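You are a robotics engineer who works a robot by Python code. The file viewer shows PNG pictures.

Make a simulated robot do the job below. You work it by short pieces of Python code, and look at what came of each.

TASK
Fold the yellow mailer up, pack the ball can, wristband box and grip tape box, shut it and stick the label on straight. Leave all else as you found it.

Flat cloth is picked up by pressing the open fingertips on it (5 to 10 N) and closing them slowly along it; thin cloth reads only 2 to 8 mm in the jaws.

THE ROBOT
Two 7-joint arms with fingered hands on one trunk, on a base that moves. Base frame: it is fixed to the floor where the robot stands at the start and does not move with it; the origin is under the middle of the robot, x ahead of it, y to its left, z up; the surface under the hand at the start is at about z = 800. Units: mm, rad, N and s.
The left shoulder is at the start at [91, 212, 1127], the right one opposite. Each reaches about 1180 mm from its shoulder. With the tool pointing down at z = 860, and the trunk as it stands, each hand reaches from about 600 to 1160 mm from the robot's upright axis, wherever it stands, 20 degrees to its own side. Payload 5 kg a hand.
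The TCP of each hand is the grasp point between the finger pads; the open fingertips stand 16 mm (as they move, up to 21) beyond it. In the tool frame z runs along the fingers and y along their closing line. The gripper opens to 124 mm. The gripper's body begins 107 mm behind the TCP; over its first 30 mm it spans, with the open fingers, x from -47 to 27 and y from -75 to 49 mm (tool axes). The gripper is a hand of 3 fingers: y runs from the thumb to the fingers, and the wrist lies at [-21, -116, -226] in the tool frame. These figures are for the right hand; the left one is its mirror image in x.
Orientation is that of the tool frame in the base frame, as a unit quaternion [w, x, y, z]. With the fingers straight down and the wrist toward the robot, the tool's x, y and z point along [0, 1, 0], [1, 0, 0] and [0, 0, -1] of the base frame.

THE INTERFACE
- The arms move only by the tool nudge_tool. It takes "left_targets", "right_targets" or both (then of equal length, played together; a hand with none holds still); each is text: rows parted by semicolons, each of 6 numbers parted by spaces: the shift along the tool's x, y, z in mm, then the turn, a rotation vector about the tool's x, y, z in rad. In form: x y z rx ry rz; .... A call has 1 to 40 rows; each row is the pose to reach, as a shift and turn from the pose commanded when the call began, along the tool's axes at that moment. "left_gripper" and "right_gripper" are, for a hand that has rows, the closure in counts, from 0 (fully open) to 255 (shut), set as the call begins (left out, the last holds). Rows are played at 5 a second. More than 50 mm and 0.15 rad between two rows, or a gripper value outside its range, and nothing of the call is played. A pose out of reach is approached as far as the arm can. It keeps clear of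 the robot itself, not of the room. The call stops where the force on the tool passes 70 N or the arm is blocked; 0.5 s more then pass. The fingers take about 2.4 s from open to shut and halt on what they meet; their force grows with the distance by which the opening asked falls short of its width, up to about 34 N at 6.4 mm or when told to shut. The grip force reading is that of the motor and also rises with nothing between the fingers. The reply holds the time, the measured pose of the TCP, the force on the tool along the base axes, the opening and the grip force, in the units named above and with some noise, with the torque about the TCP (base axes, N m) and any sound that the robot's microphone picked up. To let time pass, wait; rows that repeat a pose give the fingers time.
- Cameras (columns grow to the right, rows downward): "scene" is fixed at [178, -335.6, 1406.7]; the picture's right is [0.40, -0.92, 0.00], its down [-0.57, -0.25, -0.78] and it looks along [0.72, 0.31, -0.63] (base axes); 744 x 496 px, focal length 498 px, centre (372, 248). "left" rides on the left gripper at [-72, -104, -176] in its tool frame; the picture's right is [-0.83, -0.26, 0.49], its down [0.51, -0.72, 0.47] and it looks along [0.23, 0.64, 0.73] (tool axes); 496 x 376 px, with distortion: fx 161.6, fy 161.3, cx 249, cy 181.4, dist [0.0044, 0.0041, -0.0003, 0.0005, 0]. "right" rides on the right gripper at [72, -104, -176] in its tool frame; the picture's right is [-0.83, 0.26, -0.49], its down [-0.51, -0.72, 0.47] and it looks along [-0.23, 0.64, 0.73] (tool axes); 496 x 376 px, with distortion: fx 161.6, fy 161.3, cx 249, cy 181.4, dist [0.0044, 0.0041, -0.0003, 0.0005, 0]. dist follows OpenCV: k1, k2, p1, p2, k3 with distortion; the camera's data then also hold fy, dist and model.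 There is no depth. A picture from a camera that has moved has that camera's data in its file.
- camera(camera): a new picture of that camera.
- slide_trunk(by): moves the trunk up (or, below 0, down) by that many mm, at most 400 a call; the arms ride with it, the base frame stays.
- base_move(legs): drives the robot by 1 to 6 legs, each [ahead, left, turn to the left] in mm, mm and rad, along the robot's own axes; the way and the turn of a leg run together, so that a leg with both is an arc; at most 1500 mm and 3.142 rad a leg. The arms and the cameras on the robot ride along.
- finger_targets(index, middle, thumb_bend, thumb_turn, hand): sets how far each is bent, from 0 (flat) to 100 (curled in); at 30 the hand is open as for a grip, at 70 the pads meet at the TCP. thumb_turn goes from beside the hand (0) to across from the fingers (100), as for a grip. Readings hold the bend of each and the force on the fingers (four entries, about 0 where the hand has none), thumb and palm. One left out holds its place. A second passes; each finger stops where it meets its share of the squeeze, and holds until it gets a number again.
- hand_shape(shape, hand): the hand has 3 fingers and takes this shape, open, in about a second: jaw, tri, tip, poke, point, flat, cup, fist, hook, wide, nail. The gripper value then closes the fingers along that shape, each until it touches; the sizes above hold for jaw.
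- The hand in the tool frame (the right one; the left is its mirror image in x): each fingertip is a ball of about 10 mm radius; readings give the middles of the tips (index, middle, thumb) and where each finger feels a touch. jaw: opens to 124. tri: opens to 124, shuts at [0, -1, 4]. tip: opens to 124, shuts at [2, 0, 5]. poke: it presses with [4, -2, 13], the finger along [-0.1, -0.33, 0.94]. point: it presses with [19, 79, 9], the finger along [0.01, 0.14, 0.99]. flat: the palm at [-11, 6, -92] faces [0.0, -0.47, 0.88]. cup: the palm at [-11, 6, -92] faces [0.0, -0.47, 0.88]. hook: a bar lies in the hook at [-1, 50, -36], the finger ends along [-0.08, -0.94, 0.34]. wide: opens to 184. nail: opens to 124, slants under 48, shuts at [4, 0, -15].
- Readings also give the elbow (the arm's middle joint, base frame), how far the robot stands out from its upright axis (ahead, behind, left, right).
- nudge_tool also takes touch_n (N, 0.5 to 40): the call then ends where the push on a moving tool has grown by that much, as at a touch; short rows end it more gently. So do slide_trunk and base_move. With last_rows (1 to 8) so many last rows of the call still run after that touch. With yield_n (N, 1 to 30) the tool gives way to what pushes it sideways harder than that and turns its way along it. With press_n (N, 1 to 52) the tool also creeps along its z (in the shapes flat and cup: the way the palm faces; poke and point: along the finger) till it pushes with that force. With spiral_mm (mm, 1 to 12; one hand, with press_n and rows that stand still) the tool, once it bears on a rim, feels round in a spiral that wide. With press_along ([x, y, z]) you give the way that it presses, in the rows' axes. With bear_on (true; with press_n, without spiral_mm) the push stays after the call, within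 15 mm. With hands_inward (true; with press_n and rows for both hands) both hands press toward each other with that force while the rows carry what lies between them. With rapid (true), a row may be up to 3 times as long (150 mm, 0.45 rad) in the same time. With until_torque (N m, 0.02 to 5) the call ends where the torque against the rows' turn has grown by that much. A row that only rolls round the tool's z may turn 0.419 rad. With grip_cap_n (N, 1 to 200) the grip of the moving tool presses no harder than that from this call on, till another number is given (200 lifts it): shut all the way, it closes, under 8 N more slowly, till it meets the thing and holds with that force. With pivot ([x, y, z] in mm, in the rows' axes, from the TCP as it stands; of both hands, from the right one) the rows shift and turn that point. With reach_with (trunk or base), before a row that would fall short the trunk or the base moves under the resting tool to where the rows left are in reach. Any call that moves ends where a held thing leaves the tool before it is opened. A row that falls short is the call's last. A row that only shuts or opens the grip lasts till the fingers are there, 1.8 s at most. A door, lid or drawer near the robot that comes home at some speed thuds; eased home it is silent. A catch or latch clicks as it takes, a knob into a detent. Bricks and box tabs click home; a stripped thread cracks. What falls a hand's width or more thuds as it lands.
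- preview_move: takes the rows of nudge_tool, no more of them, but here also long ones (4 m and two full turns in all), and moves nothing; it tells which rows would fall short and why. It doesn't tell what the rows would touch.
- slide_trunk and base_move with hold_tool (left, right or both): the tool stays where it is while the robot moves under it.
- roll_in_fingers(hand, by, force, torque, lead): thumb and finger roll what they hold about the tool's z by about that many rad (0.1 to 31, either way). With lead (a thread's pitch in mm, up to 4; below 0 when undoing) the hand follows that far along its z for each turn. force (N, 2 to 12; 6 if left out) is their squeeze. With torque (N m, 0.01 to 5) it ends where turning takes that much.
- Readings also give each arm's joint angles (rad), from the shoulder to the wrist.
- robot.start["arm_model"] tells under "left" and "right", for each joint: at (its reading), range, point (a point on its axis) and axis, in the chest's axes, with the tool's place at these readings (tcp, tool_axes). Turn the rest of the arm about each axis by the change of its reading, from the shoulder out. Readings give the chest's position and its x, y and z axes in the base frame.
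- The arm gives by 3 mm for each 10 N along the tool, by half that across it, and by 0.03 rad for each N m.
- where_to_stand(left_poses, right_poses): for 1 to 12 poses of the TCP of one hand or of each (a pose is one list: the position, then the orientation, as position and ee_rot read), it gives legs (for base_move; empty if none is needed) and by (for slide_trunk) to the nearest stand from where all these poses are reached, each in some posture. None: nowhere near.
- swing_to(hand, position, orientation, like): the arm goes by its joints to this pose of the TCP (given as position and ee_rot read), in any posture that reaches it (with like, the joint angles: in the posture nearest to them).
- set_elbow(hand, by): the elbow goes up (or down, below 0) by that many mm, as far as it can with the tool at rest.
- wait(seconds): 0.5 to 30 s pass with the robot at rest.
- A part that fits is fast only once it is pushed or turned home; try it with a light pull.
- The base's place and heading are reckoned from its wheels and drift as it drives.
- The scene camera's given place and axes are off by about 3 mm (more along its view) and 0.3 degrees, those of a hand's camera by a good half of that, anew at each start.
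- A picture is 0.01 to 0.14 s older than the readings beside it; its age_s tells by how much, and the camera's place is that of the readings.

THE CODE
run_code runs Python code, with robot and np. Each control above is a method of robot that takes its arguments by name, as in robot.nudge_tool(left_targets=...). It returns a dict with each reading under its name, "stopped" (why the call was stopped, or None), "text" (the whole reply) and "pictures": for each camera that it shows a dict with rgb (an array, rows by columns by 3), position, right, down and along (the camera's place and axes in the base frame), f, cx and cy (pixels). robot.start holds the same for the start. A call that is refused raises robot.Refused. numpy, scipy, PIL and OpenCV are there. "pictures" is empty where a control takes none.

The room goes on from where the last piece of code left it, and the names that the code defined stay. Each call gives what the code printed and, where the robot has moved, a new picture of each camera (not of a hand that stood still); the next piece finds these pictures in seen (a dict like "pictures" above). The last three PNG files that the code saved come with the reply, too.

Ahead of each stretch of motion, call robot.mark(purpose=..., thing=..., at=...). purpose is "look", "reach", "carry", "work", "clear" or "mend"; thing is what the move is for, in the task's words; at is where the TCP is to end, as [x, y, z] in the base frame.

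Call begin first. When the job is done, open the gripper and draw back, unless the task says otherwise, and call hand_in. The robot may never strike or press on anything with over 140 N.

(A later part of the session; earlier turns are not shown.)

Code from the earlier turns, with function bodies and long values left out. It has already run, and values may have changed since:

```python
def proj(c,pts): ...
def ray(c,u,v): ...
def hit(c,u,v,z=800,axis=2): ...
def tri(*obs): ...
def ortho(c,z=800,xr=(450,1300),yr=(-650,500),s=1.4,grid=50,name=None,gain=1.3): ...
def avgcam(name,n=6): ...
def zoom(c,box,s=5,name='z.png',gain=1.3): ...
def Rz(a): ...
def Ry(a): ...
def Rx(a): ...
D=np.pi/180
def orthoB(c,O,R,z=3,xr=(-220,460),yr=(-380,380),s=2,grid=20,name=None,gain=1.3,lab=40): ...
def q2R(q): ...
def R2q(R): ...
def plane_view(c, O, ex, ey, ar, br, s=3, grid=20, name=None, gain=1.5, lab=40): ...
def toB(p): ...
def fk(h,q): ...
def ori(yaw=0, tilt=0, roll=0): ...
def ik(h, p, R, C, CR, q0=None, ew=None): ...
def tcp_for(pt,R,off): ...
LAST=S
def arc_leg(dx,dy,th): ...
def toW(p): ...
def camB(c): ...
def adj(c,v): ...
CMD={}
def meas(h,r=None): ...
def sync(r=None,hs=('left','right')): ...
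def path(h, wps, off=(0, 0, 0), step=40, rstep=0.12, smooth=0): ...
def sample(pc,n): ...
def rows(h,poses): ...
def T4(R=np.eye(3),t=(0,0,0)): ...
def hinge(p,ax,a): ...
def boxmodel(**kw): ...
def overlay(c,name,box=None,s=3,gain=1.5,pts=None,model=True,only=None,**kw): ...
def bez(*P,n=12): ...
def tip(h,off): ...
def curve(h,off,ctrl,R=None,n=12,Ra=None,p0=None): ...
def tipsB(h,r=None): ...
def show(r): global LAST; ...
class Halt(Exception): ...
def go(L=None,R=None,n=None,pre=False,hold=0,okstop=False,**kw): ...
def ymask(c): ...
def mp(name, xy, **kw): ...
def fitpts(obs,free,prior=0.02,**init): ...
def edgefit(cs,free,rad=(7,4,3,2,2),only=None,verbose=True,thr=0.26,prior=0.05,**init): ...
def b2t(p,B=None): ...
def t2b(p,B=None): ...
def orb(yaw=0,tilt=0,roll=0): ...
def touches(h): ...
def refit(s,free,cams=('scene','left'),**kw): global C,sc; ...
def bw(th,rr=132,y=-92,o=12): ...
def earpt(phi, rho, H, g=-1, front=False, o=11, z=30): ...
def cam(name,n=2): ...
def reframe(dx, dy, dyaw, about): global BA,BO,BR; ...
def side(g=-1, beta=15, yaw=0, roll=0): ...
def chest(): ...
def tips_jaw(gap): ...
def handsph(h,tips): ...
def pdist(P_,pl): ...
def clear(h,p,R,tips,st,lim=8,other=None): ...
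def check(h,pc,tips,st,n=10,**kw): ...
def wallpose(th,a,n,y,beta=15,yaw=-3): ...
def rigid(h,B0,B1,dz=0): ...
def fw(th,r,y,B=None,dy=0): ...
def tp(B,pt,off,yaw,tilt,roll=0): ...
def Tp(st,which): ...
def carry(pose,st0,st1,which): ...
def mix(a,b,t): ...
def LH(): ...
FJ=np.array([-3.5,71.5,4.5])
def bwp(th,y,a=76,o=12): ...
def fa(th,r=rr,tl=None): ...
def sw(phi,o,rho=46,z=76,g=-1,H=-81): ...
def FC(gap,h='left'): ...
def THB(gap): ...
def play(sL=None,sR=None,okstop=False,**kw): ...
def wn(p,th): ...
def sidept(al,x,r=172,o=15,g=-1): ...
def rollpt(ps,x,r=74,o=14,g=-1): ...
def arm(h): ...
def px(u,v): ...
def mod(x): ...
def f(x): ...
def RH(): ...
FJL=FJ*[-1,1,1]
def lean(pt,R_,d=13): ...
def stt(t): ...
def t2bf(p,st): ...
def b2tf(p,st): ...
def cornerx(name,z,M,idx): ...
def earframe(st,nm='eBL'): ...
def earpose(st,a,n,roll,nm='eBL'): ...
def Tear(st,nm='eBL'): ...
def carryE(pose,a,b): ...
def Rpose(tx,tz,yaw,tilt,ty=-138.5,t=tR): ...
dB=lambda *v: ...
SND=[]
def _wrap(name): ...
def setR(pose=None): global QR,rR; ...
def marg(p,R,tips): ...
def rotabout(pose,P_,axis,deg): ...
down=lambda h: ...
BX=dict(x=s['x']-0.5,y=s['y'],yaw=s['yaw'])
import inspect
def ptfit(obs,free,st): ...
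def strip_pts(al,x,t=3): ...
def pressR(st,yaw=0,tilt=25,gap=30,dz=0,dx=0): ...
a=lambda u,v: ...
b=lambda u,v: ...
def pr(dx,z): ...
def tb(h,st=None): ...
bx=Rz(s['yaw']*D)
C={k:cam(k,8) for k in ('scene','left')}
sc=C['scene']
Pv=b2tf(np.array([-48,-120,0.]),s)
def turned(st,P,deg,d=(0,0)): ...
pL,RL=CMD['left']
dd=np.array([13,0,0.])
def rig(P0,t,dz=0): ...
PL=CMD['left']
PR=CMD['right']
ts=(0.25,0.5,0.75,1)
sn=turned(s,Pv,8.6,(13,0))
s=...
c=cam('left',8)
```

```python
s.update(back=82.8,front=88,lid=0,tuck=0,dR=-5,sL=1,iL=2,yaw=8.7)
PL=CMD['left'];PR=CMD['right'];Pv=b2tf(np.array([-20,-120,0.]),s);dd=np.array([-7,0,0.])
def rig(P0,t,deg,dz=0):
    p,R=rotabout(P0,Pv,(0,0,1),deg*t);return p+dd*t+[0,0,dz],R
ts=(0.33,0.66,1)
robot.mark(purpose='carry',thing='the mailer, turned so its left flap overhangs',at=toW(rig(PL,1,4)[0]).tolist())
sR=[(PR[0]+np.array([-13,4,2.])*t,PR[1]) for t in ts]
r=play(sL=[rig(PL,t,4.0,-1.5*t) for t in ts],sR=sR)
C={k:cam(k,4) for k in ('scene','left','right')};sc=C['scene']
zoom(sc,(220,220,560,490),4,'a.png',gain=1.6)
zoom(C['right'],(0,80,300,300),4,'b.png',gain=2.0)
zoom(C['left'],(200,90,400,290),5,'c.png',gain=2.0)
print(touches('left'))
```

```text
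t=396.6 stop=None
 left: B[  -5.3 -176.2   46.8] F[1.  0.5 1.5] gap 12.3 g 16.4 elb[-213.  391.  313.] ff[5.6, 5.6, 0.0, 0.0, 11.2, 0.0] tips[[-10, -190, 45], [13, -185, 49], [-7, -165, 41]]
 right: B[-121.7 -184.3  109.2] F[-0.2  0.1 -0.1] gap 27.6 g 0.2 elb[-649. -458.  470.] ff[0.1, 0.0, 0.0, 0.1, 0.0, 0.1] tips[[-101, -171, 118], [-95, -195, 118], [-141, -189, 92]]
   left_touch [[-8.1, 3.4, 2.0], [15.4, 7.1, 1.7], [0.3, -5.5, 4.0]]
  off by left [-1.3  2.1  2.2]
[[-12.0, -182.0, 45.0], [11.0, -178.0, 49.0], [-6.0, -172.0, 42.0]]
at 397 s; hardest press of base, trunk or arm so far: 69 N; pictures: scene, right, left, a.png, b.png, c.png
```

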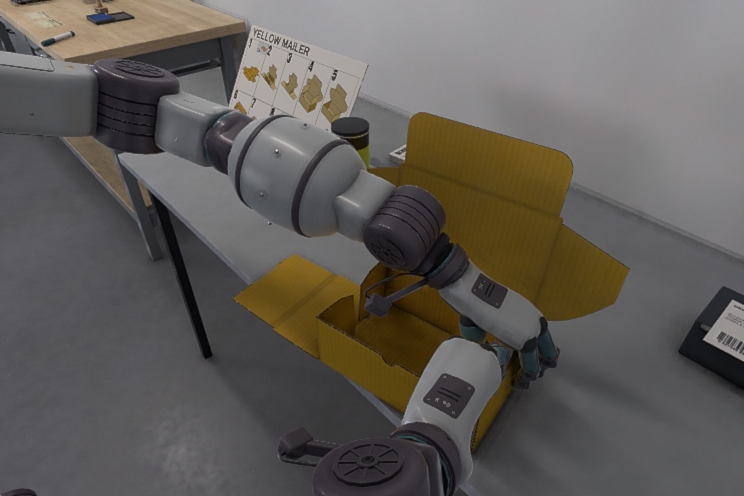

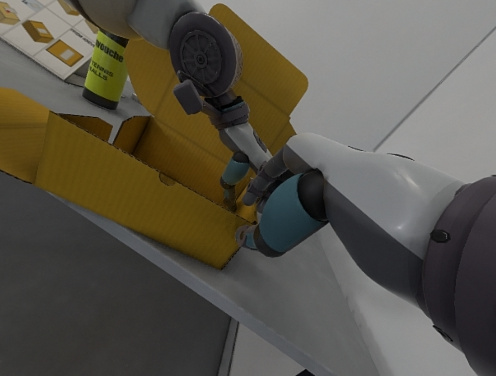

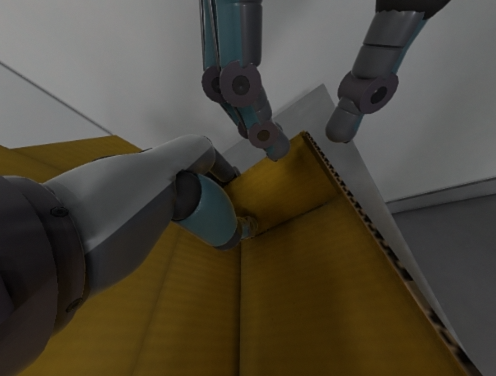

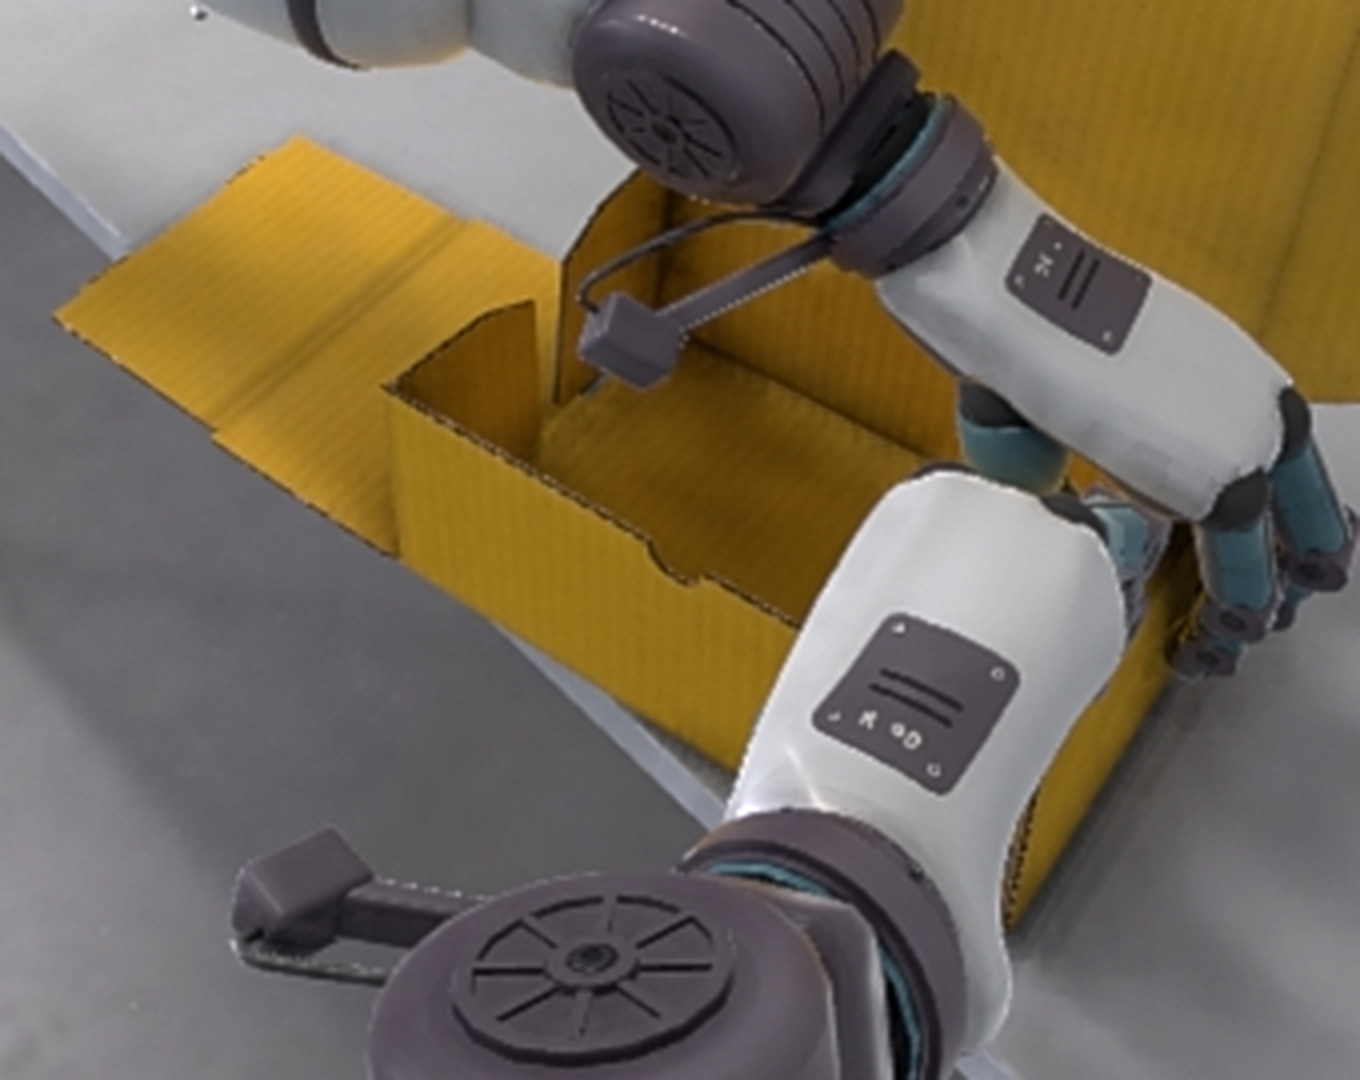

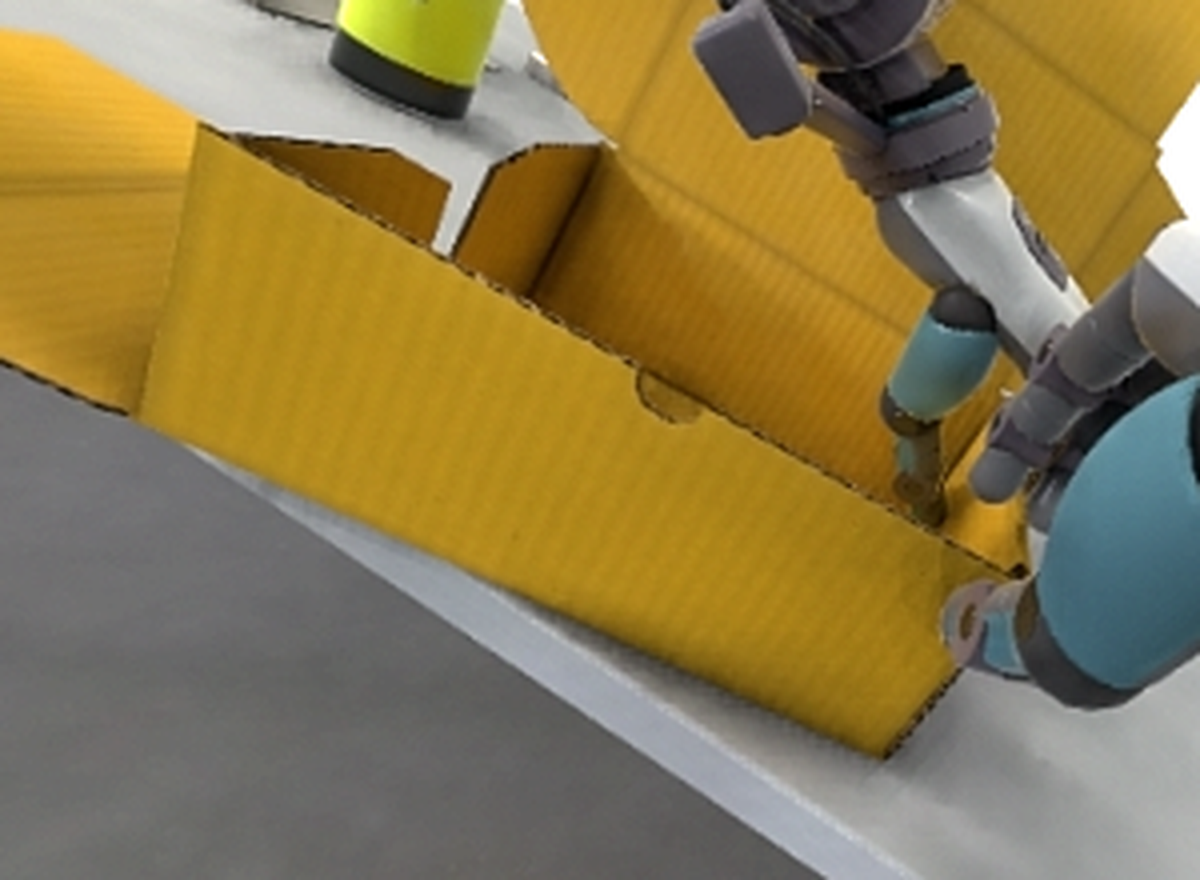

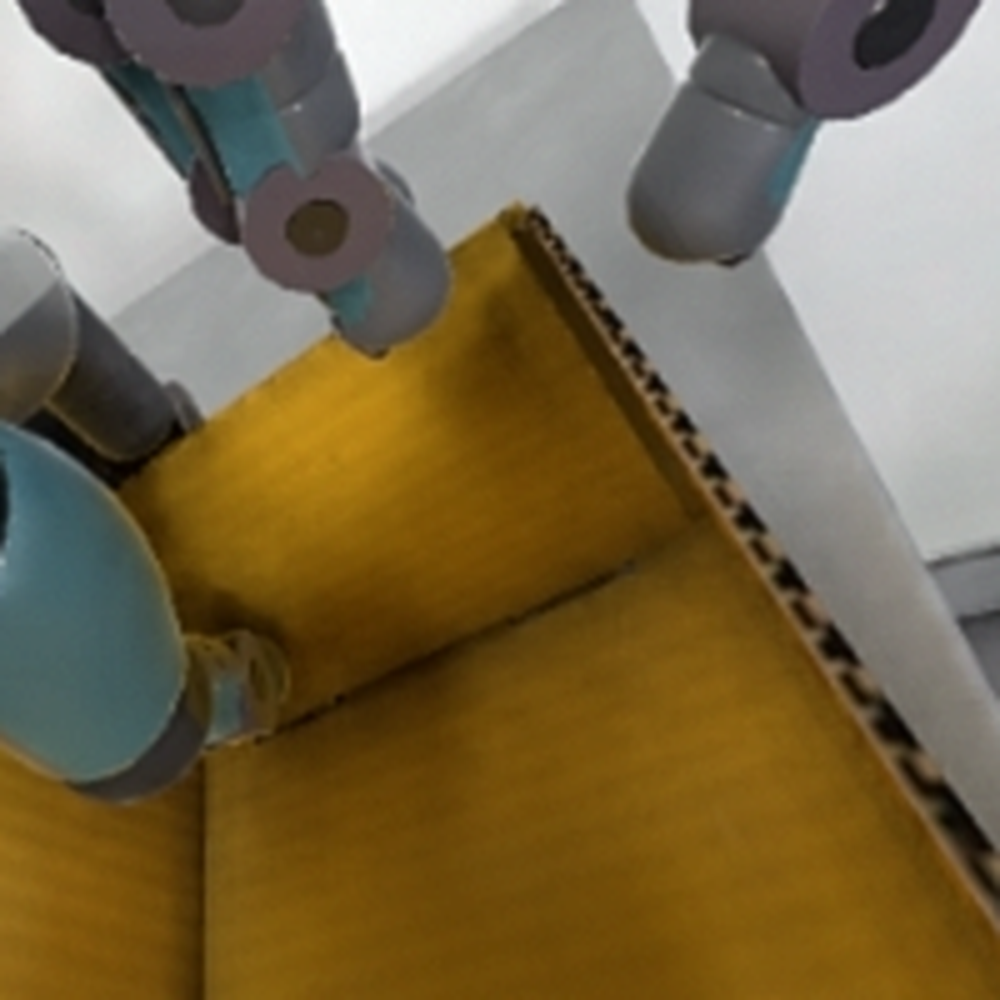

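```python
a=lambda u,v:(220+u/4,220+v/4); b=lambda u,v:(u/4,80+v/4); c=lambda u,v:(200+u/5,90+v/5)
obs=[(sc,'front',0,a(1010,935)),(sc,'front',2,a(385,385)),(sc,'front',1,a(397,557)),(sc,'iL',1,a(55,318)),(sc,'iL',2,a(300,138)),(sc,'sL',1,a(212,437)),
(C['right'],'front',0,b(885,758)),(C['right'],'front',2,b(200,122)),(C['right'],'front',1,b(135,415)),(C['right'],'back',2,b(612,145)),(C['left'],'front',6,c(535,208))]
s3=ptfit(obs,['x','y','yaw','front','back','sL'],{**s,'pitch':0,'roll':0,'z':0,'yaw':12})
s=refit(s3,['x','y','yaw','back','lid','tuck','eBL','eFL','dL','dR'],cams=('scene','right'))
tb('left',s3);tb('left',s);tb('right',s3)
# inner top edge of the right wall seen by the left camera, cut with z=104
for uv in (c(515,207),c(330,338),c(200,428)): print(t2bf(hit(C['left'],*uv,104),s3).round(1))
```

```text
{'x': -58.1, 'y': -59.1, 'yaw': 10.8, 'front': 89.2, 'back': 73.9, 'sL': 0.2} [-5.7 -0.4 -1.9 -1.5  0.7  0.3 -0.9 -0.1 -0.4  0.  -1.1  0.8 -2.7 -1.9
  1.6  0.1  2.3  1.  -0.3  0.4  0.3 -1.4]
{'x': -59.0, 'y': -64.2, 'yaw': 10.2, 'back': 88.5, 'lid': -19.8, 'tuck': 8.3, 'eBL': 92.7, 'eFL': 91.2, 'dL': -6.0, 'dR': -25.1} n [107, 92] med 0.55
left_touch [[22.6, -129.8, 44.6], [46.0, -130.0, 49.1], [30.3, -120.5, 41.7]]
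left_fingertips [[23.0, -138.1, 44.5], [45.9, -137.1, 48.5], [30.0, -113.2, 41.1]]
left_touch [[25.8, -124.7, 44.6], [49.1, -124.6, 49.1], [33.3, -115.3, 41.7]]
left_fingertips [[26.2, -133.0, 44.5], [49.1, -131.7, 48.5], [33.0, -108.0, 41.1]]
right_fingertips [[-63.1, -101.7, 117.6], [-61.9, -126.8, 117.8], [-106.1, -111.9, 92.3]]
Traceback (most recent call last):
  File "code251", line 8, in <module>
    for uv in (c(515,207),c(330,338),c(200,428)): print(t2bf(hit(C['left'],*uv,104),s3).round(1))
                                                                 ~^^^^^^^^
KeyError: 'left'
at 397 s; hardest press of base, trunk or arm so far: 69 N; pictures: none, as the robot has not moved
```

```python
C={k:cam(k,4) for k in ('scene','left','right')};sc=C['scene']
obs=[(sc,'front',2,a(385,385)),(sc,'front',1,a(397,557)),(sc,'iL',1,a(55,318)),(sc,'iL',2,a(300,138)),(sc,'sL',1,a(212,437)),(sc,'lid',3,(563,217)),
(C['right'],'front',0,b(885,758)),(C['right'],'front',2,b(200,122)),(C['right'],'front',1,b(135,415)),(C['right'],'back',2,b(612,145)),(C['left'],'front',6,c(535,208)),(C['right'],'lid',3,b(1158,148))]
s3=ptfit(obs,['x','y','z','yaw','pitch','roll','front','back','sL','lid'],{**s,'pitch':0,'roll':0,'z':0,'yaw':11,'back':83,'lid':0,'tuck':0,'dR':-4,'dL':0})
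tb('left',s3)
overlay(sc,'a.png',(220,90,660,480),3,**s3)
overlay(C['left'],'b.png',(100,80,496,376),3,**s3)
for uv in (c(515,207),c(330,338),c(200,428)): print(t2bf(hit(C['left'],*uv,104),s3).round(1))
```

```text
{'x': -59.3, 'y': -58.9, 'z': 1.3, 'yaw': 10.4, 'pitch': -1.1, 'roll': -0.1, 'front': 91.6, 'back': 73.8, 'sL': -0.3, 'lid': 11.8} [-1.6 -2.4  0.1  0.3 -0.4  0.3  0.2 -0.5 -1.2  1.  -0.3 -0.  -3.6 -0.9
  2.4  0.   1.   1.  -0.1 -0.8  0.7 -0.7 -0.8  0.6]
left_touch [[25.5, -130.1, 42.6], [48.9, -130.2, 46.6], [33.0, -120.7, 39.5]]
left_fingertips [[25.9, -138.4, 42.5], [48.8, -137.3, 46.0], [32.7, -113.5, 38.9]]
[ -75.2 -124.5  103.9]
[ -36.7 -123.9  103.2]
[  -3.8 -124.1  102.6]
at 397 s; hardest press of base, trunk or arm so far: 69 N; pictures: a.png, b.png
```

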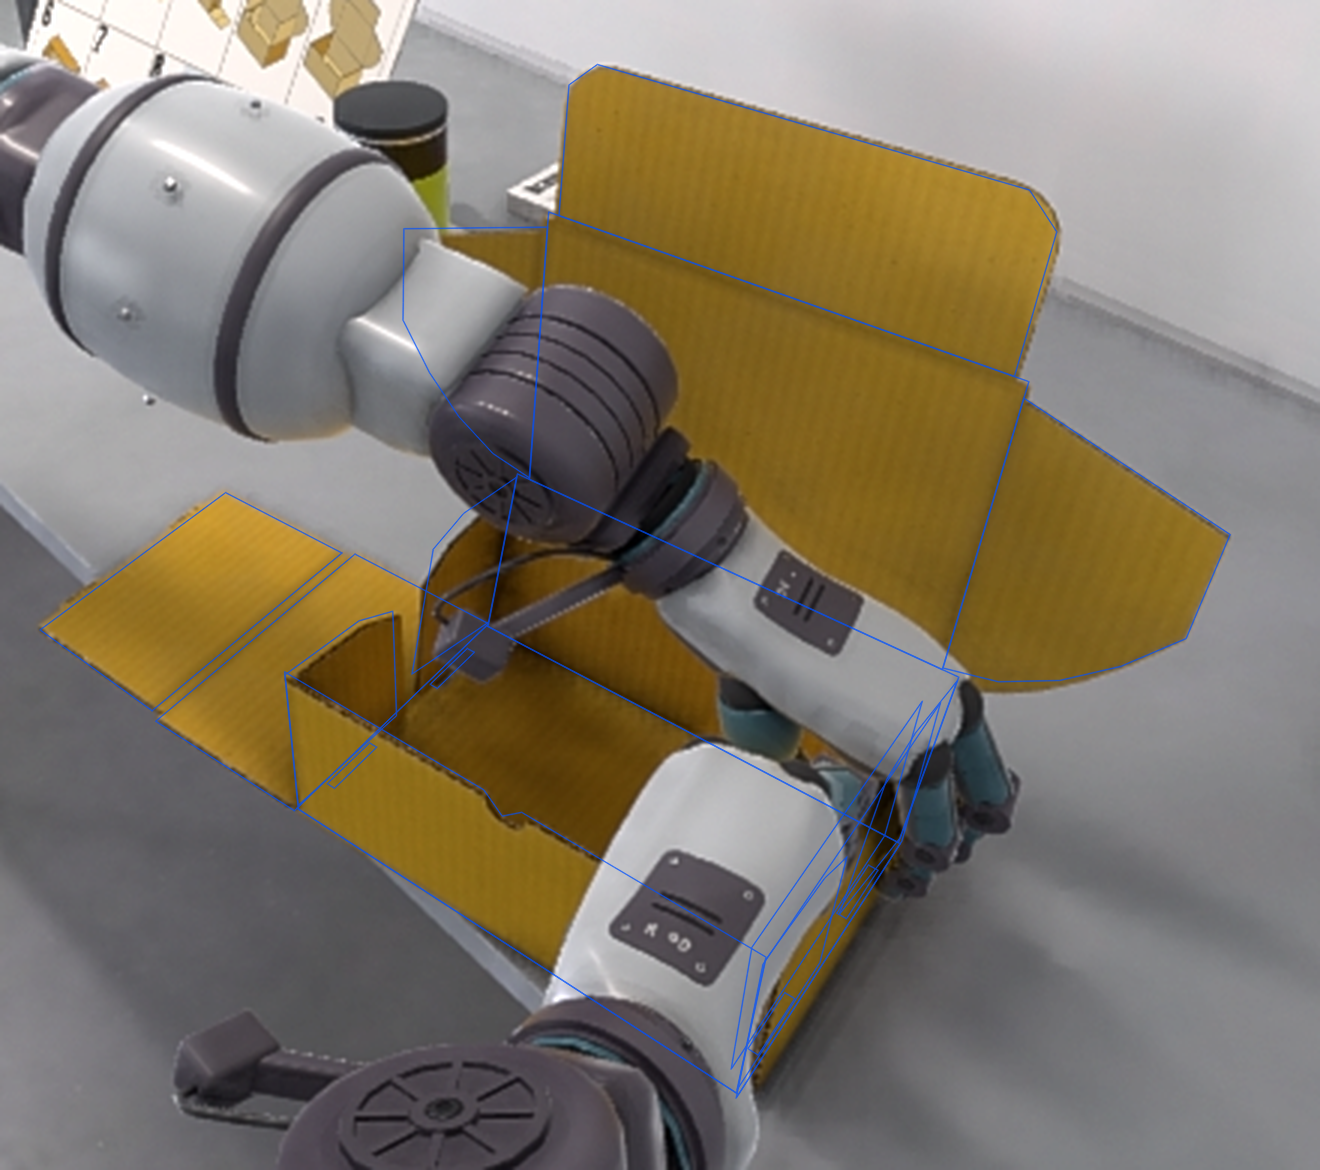

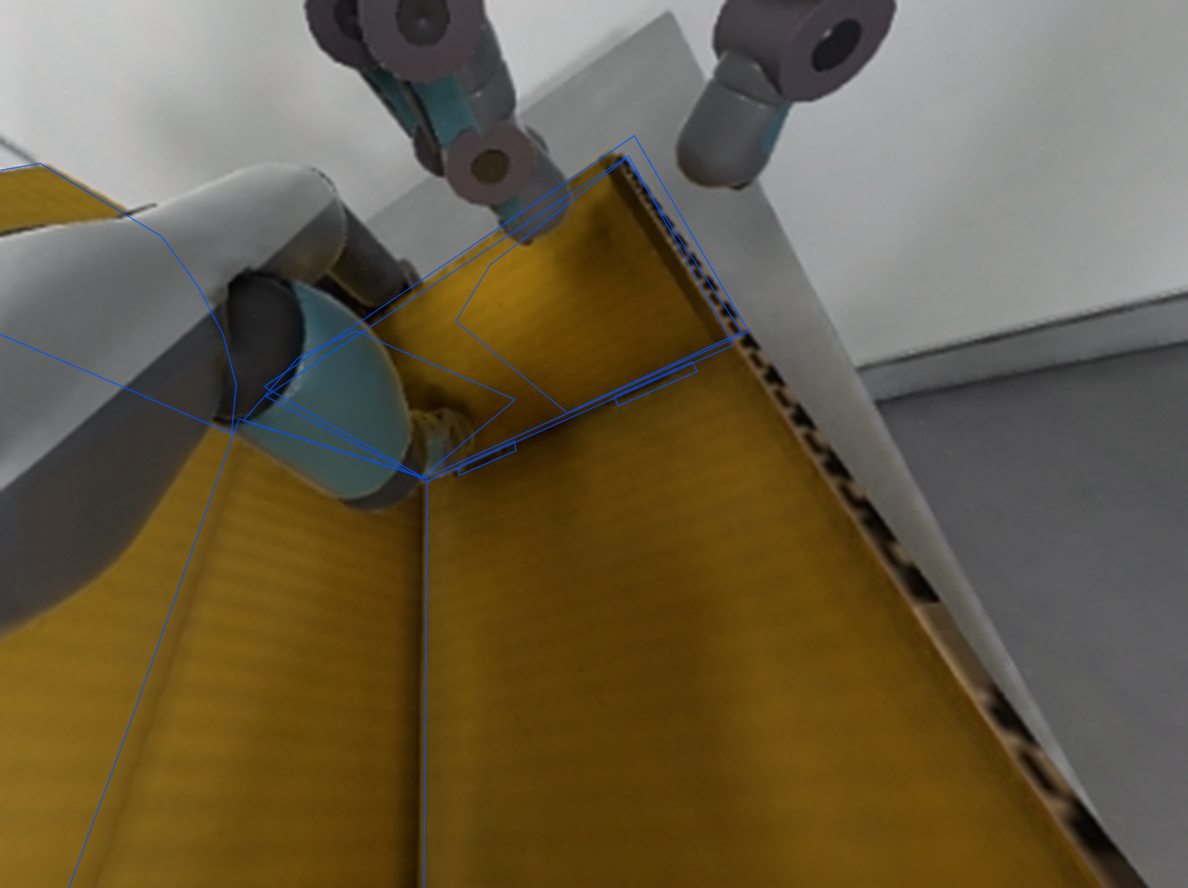

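```python
s={**s3,'pitch':0,'roll':0,'z':0,'back':83,'lid':0,'front':89,'yaw':10.6,'sL':1,'iL':1}
o=Rz(s['yaw']*D)@np.array([0.5,-3.4,0]);s['x']=round(s['x']+o[0],1);s['y']=round(s['y']+o[1],1);BX.update(x=s['x'],y=s['y'],yaw=s['yaw']);bx=Rz(s['yaw']*D)
tb('left')
T=np.array(LAST['right_fingertips']);R=ori(s['yaw'],31,0);v=Rz(-s['yaw']*D)@R@(T[1]-T[2])
def pr(dx,z,y=-119.3): return (b2tf(np.array([-92.8+dx+v[0],y,z]),s)-R@T[1],R)
sync(LAST)
pc=path('right',[pr(-6,120),pr(0,118.5)],step=8)
robot.mark(purpose='mend',thing='right inner wall, pressed home again',at=toW(pr(0,112)[0]).tolist())
r=go(R=pc)
tb('right')
pR,RR=CMD['right']
r=play(sR=[(pR,RR)]*7,press_n=20,press_along=down('right'))
tb('right');tb('left')
C={k:cam(k,6) for k in ('scene','left')};sc=C['scene'];cP=C['left']
zoom(C['left'],(200,90,400,290),5,'c.png',gain=2.0)
```

```text
left_touch [[23.7, -126.7, 44.6], [47.1, -126.8, 49.1], [31.4, -117.3, 41.7]]
left_fingertips [[24.2, -135.0, 44.5], [47.0, -133.9, 48.5], [31.1, -110.1, 41.1]]
t=397.4 stop=None
 left: B[  -5.5 -175.9   47.2] F[1.  1.3 2.6] gap 9.9 g 15.9 elb[-214.  389.  314.] ff[5.9, 6.1, 0.0, 0.0, 12.9, 0.0] tips[[-10, -190, 45], [14, -185, 49], [-8, -164, 42]]
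 right: B[-110.6 -177.3  112.1] F[-0.6 -0.1  0. ] gap 27.8 g 0.0 elb[-644. -457.  450.] ff[0.1, 0.1, 0.1, 0.0, 1.2, 0.1] tips[[-89, -164, 120], [-84, -189, 120], [-130, -181, 95]]
   left_touch [[-8.1, 4.3, 1.7], [17.6, 6.7, 3.7], [-0.3, -5.3, 4.9]]
   right_touch [None, None, [-0.5, -17.0, 9.7]]
right_touch [None, None, [-82.3, -104.0, 95.1]]
right_fingertips [[-49.5, -94.8, 120.4], [-48.9, -119.9, 120.4], [-92.9, -103.9, 95.3]]
t=399.3 stop=None
 left: B[  -5.  -176.2   46.3] F[ 4.5 -1.9  1.4] gap 9.9 g 15.7 elb[-211.  392.  313.] ff[6.5, 6.9, 0.0, 0.0, 10.7, 0.1] tips[[-9, -190, 44], [14, -185, 48], [-7, -165, 41]]
 right: B[-109.4 -177.8  104.9] F[-4.7 -3.5 20.8] gap 27.1 g 0.0 elb[-645. -455.  440.] ff[0.0, 20.5, 0.0, 0.0, 0.9, 0.0] tips[[-89, -165, 114], [-84, -189, 114], [-129, -182, 88]]
   left_mean force [3.11, -2.35, 1.2]
   left_touch [[-8.0, 4.1, 1.9], [16.4, 6.5, 3.4], [-0.5, -5.0, 3.9]]
   right_mean force [-3.68, 0.36, 13.76]
   right_touch [None, [-17.1, 21.4, 15.9], [0.3, -16.5, 8.9]]
  off by right [ 1.2 -1.  -5.2]
right_touch [None, [-45.0, -121.3, 103.0], [-80.8, -104.1, 88.6]]
right_fingertips [[-48.7, -95.3, 113.6], [-48.5, -119.4, 113.8], [-91.4, -104.8, 87.6]]
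left_touch [[24.2, -127.3, 44.4], [48.6, -126.5, 46.9], [30.9, -118.0, 41.3]]
left_fingertips [[24.4, -135.0, 44.0], [48.1, -133.7, 48.0], [31.0, -110.1, 40.8]]
at 399 s; hardest press of base, trunk or arm so far: 69 N; pictures: scene, right, c.png
```

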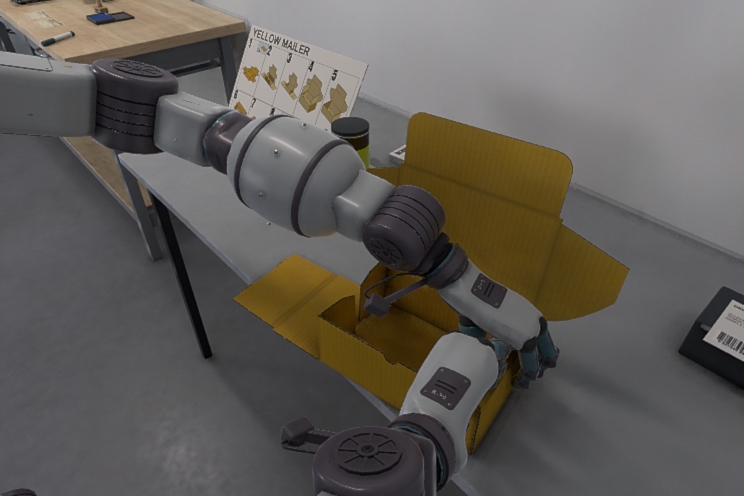

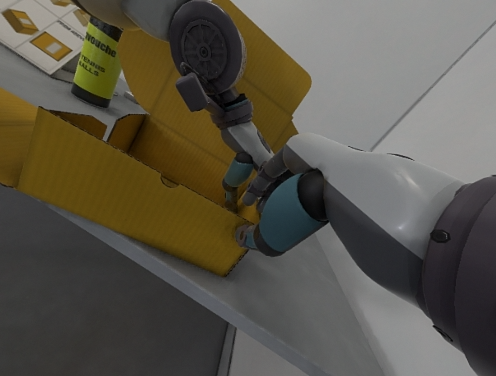

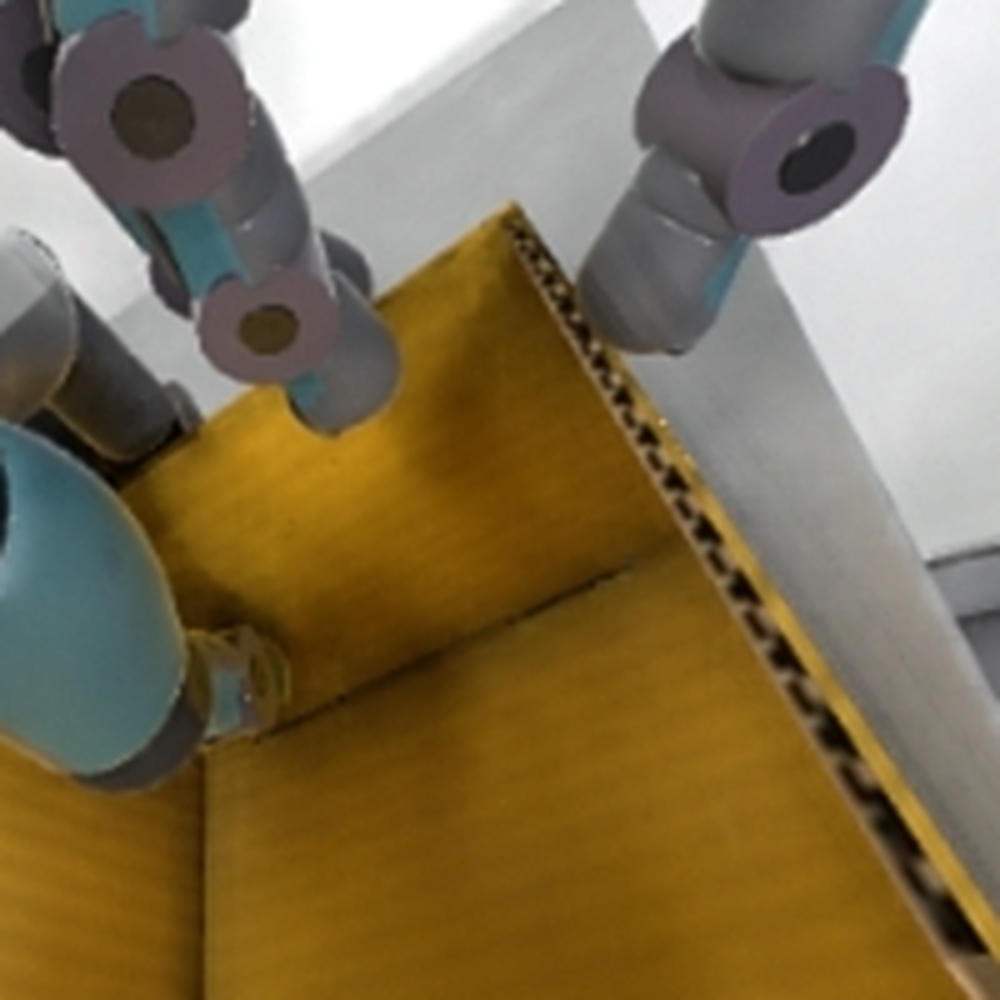

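```python
sync(LAST,['left']);pL,RL=CMD['left']
robot.mark(purpose='clear',thing='right double wall',at=toW(pL).tolist())
r=play(sL=[(pL+bx@[-1,0.5,0],RL)]*2,left_gripper=214)
tb('right');tb('left')
s2=refit({**s,'front':90,'back':84},['x','y','yaw','back','lid','tuck','eBL','eFL','dL','dR'],cams=('scene',))
C={k:cam(k,6) for k in ('scene','left','right')};sc=C['scene']
zoom(C['left'],(200,90,400,290),5,'c.png',gain=2.0)
overlay(sc,'a.png',(220,90,660,480),3,**s2)
overlay(C['right'],'b.png',(0,0,330,300),4,**s2)
```

```text
t=400.7 stop=None
 left: B[  -5.9 -176.5   45.5] F[0.6 0.4 0.1] gap 30.3 g 0.1 elb[-212.  389.  312.] ff[0.1, 0.0, 0.0, 0.1, 0.0, 0.0] tips[[-6, -202, 46], [16, -195, 49], [-12, -154, 37]]
 right: B[-109.7 -176.2  104.1] F[-2.  -1.3 20. ] gap 29.9 g 0.1 elb[-643. -457.  438.] ff[0.0, 19.4, 0.0, 0.1, 0.4, 0.0] tips[[-89, -163, 113], [-83, -188, 113], [-130, -180, 87]]
   right_touch [None, [-17.0, 20.8, 15.8], [-0.7, -17.2, 9.0]]
right_touch [None, [-45.6, -119.6, 102.0], [-81.3, -103.4, 87.3]]
right_fingertips [[-48.7, -93.6, 112.8], [-47.9, -118.5, 113.0], [-92.3, -103.1, 87.3]]
left_fingertips [[25.4, -147.3, 45.9], [48.8, -144.7, 48.8], [28.7, -98.7, 37.2]]
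{'x': -58.4, 'y': -59.5, 'yaw': 10.7, 'back': 81.0, 'lid': 3.8, 'tuck': -3.6, 'eBL': 99.4, 'eFL': 91.2, 'dL': 0.8, 'dR': -9.5} n [125] med 0.29
at 401 s; hardest press of base, trunk or arm so far: 69 N; pictures: scene, left, c.png, a.png, b.png
```

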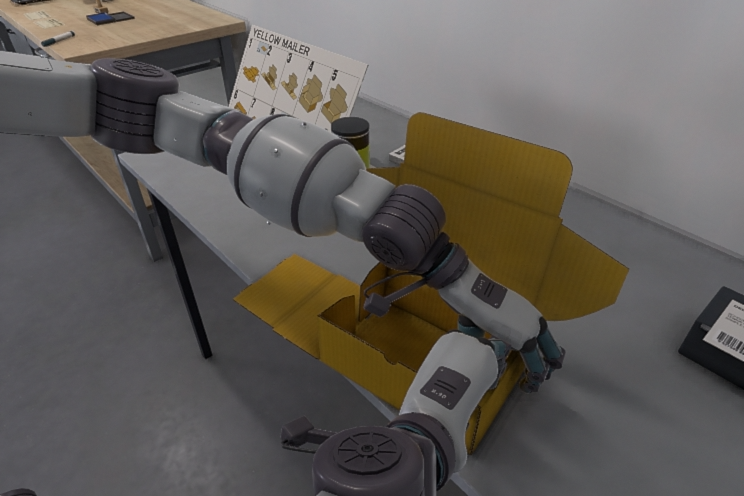

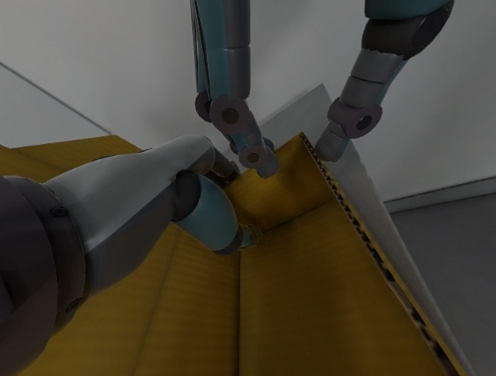

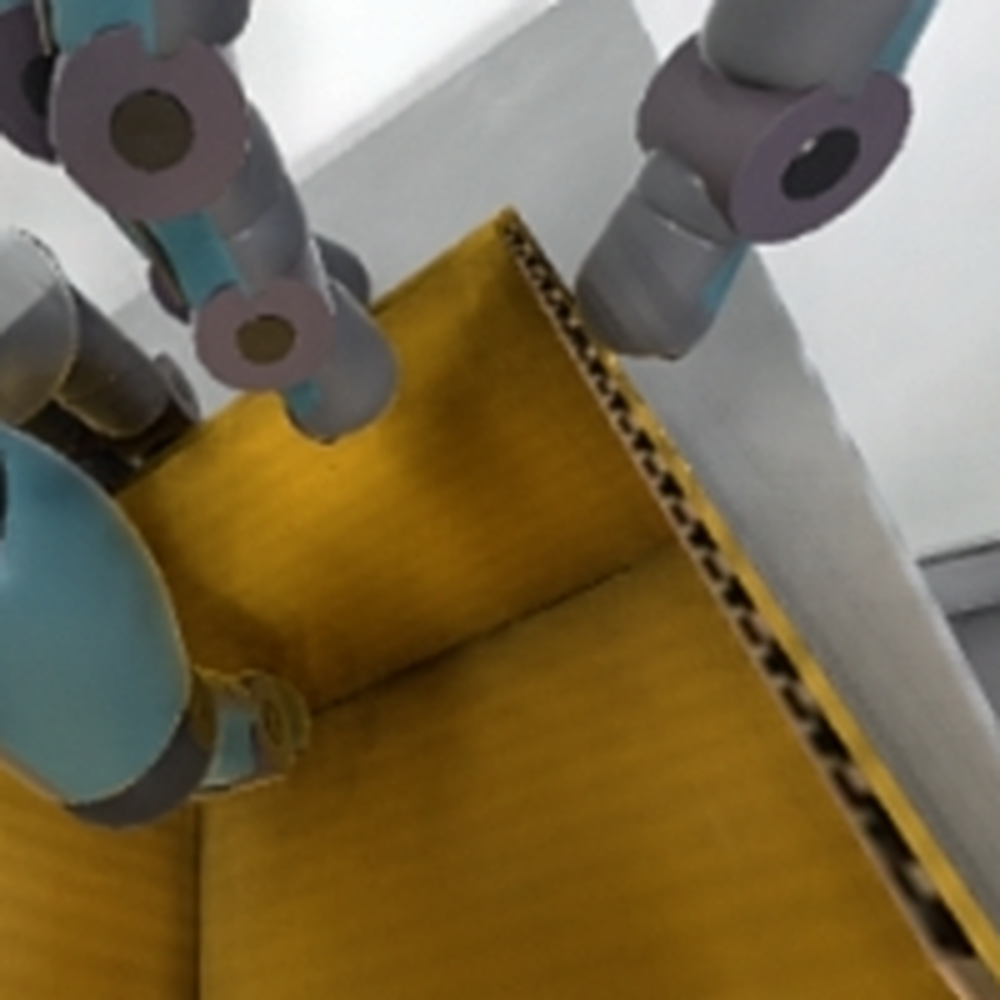

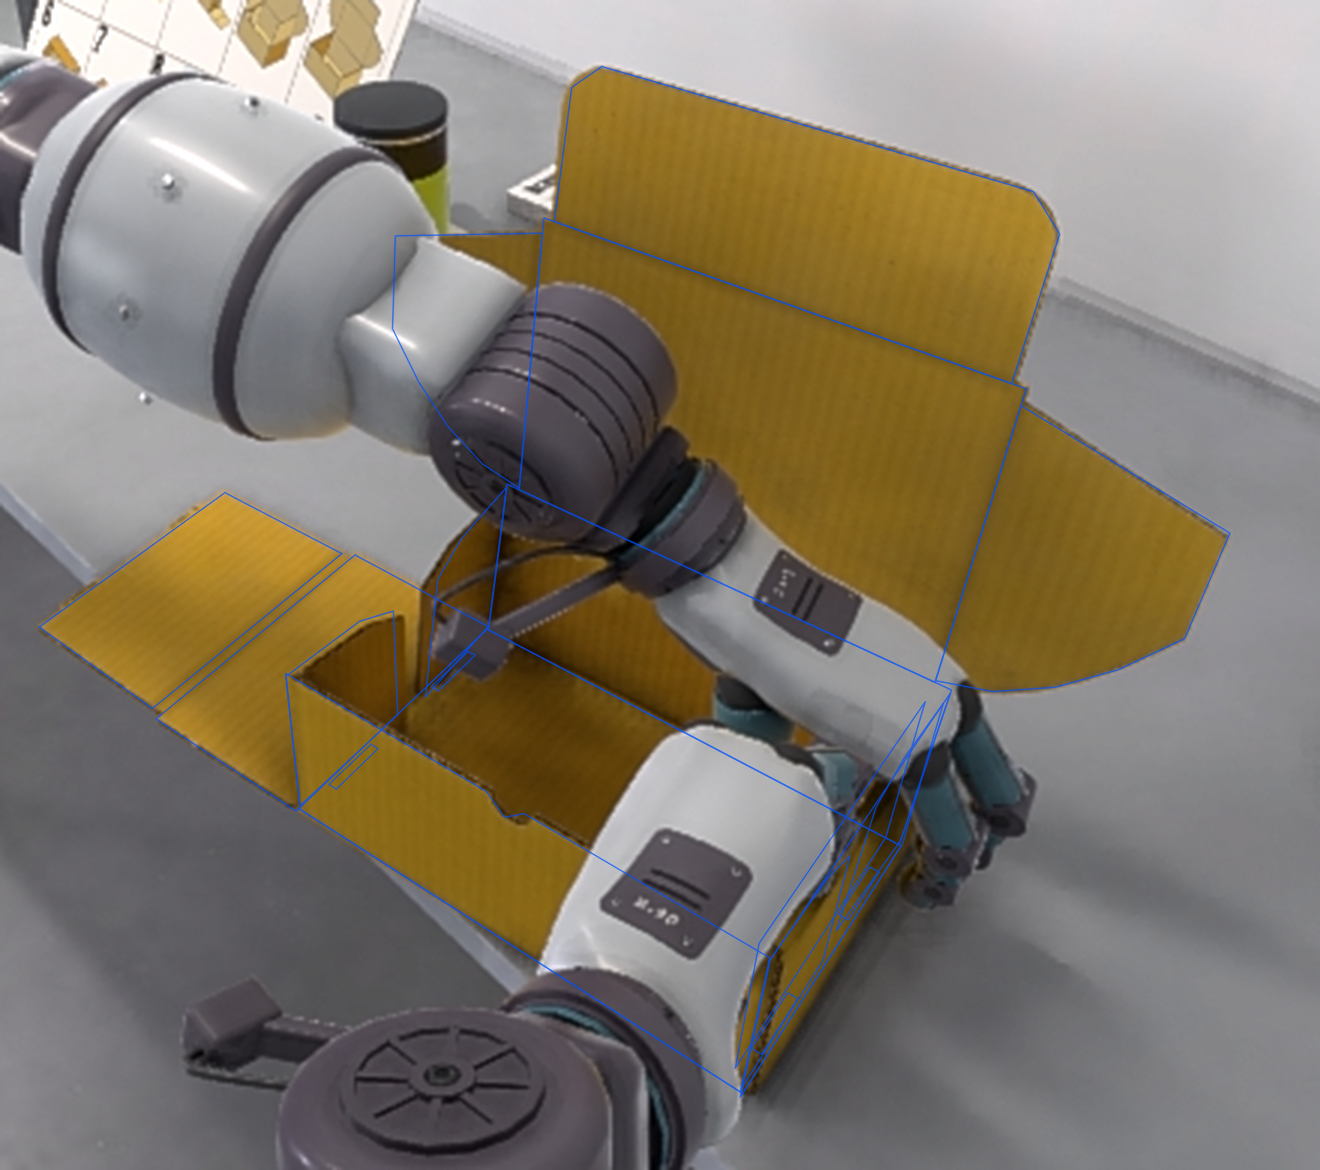

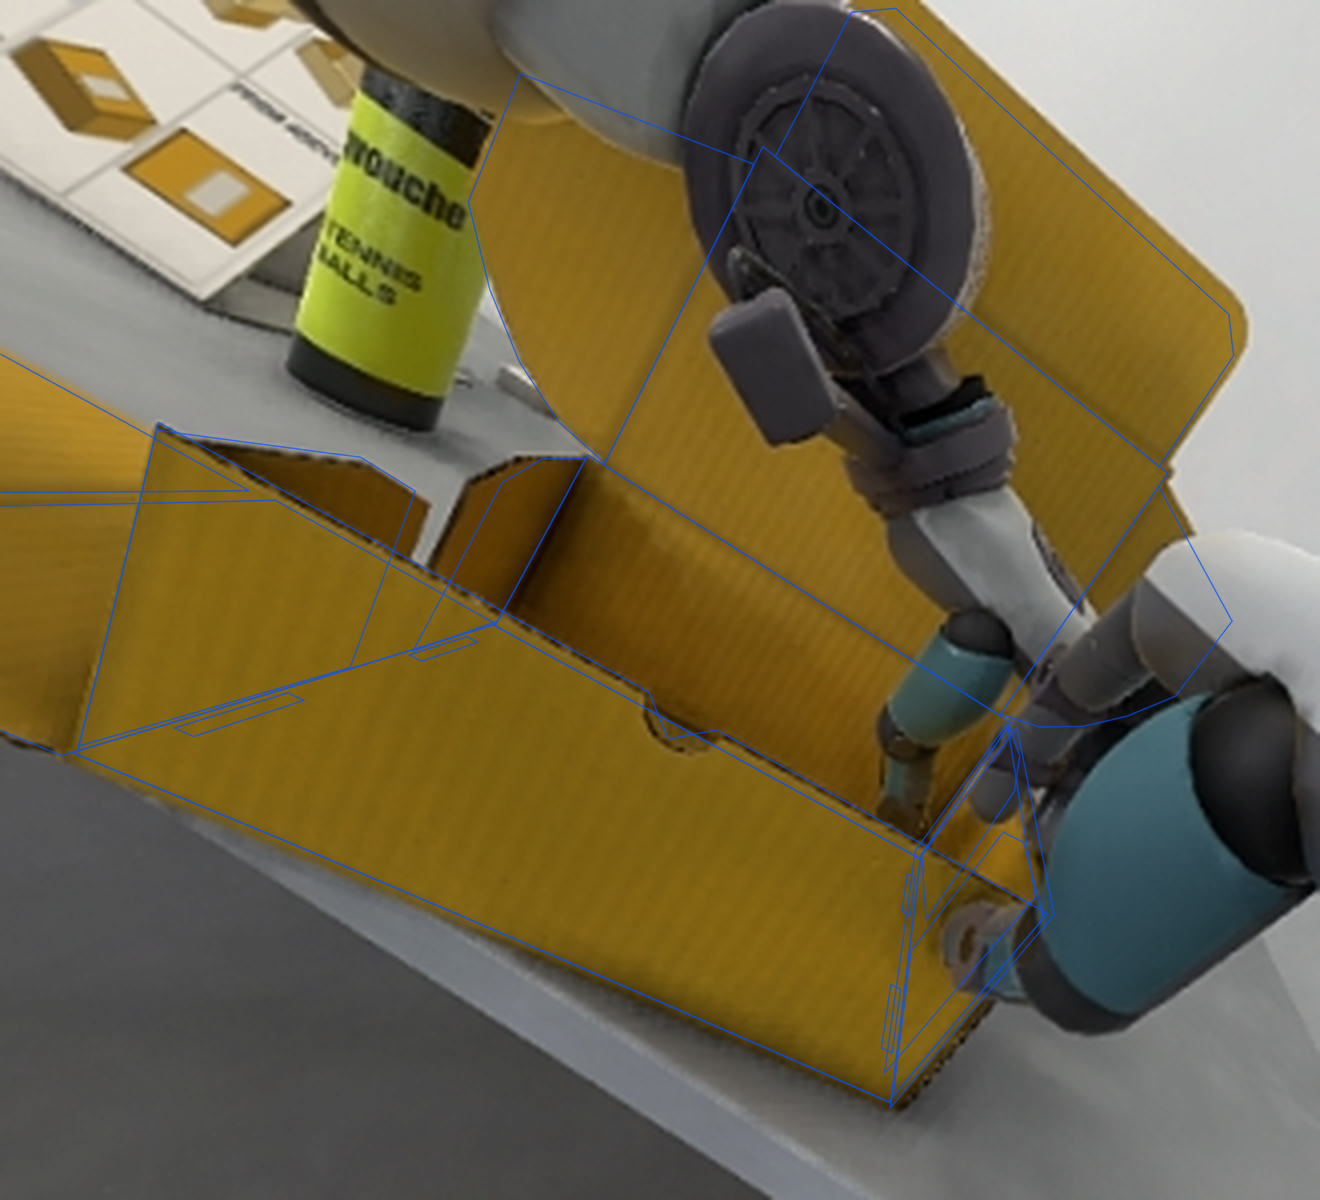

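```python
sync(LAST,['right']);pR,RR=CMD['right']
robot.mark(purpose='work',thing='press the right inner wall down into its slots',at=toW(pR).tolist())
r=play(sR=[(pR+bx@[-1,0,0],RR)]*9,press_n=48,press_along=down('right'))
tb('right');print(SND)
C={k:cam(k,8) for k in ('scene','left')};sc=C['scene'];cQ=C['left']
zoom(C['left'],(200,90,400,290),5,'c.png',gain=2.0)
zoom(C['left'],(260,185,340,240),16,'b.png',gain=2.4)
```

```text
SOUND nudge_tool heard: click, click
t=402.8 stop=None
 left: B[  -6.8 -176.4   47.5] F[-0.2  0.1  0.2] gap 30.4 g 0.0 elb[-212.  389.  312.] ff[0.0, 0.0, 0.1, 0.0, 0.1, 0.0] tips[[-7, -202, 48], [15, -195, 51], [-13, -154, 39]]
 right: B[-112.5 -176.3   95.8] F[-11.2  -3.7  41.5] gap 33.2 g 5.1 elb[-647. -454.  433.] ff[0.0, 40.5, 0.0, 0.0, 2.0, 0.1] tips[[-96, -164, 103], [-82, -187, 112], [-129, -180, 81]]
   left_mean force [-0.08, -0.14, -0.12]
   right_mean force [-9.32, -0.23, 40.96]
   right_touch [None, [-16.3, 26.9, 12.4], [-0.2, -13.7, 8.5]]
   heard click, click
  off by right [-1.8  0.  -8.3]
right_touch [None, [-45.2, -118.5, 101.0], [-81.0, -102.7, 81.1]]
right_fingertips [[-56.2, -93.0, 102.8], [-46.6, -118.0, 111.9], [-91.5, -102.7, 81.5]]
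[('nudge_tool', 'heard: click, click')]
at 403 s; hardest press of base, trunk or arm so far: 69 N; pictures: scene, right, c.png, b.png
```

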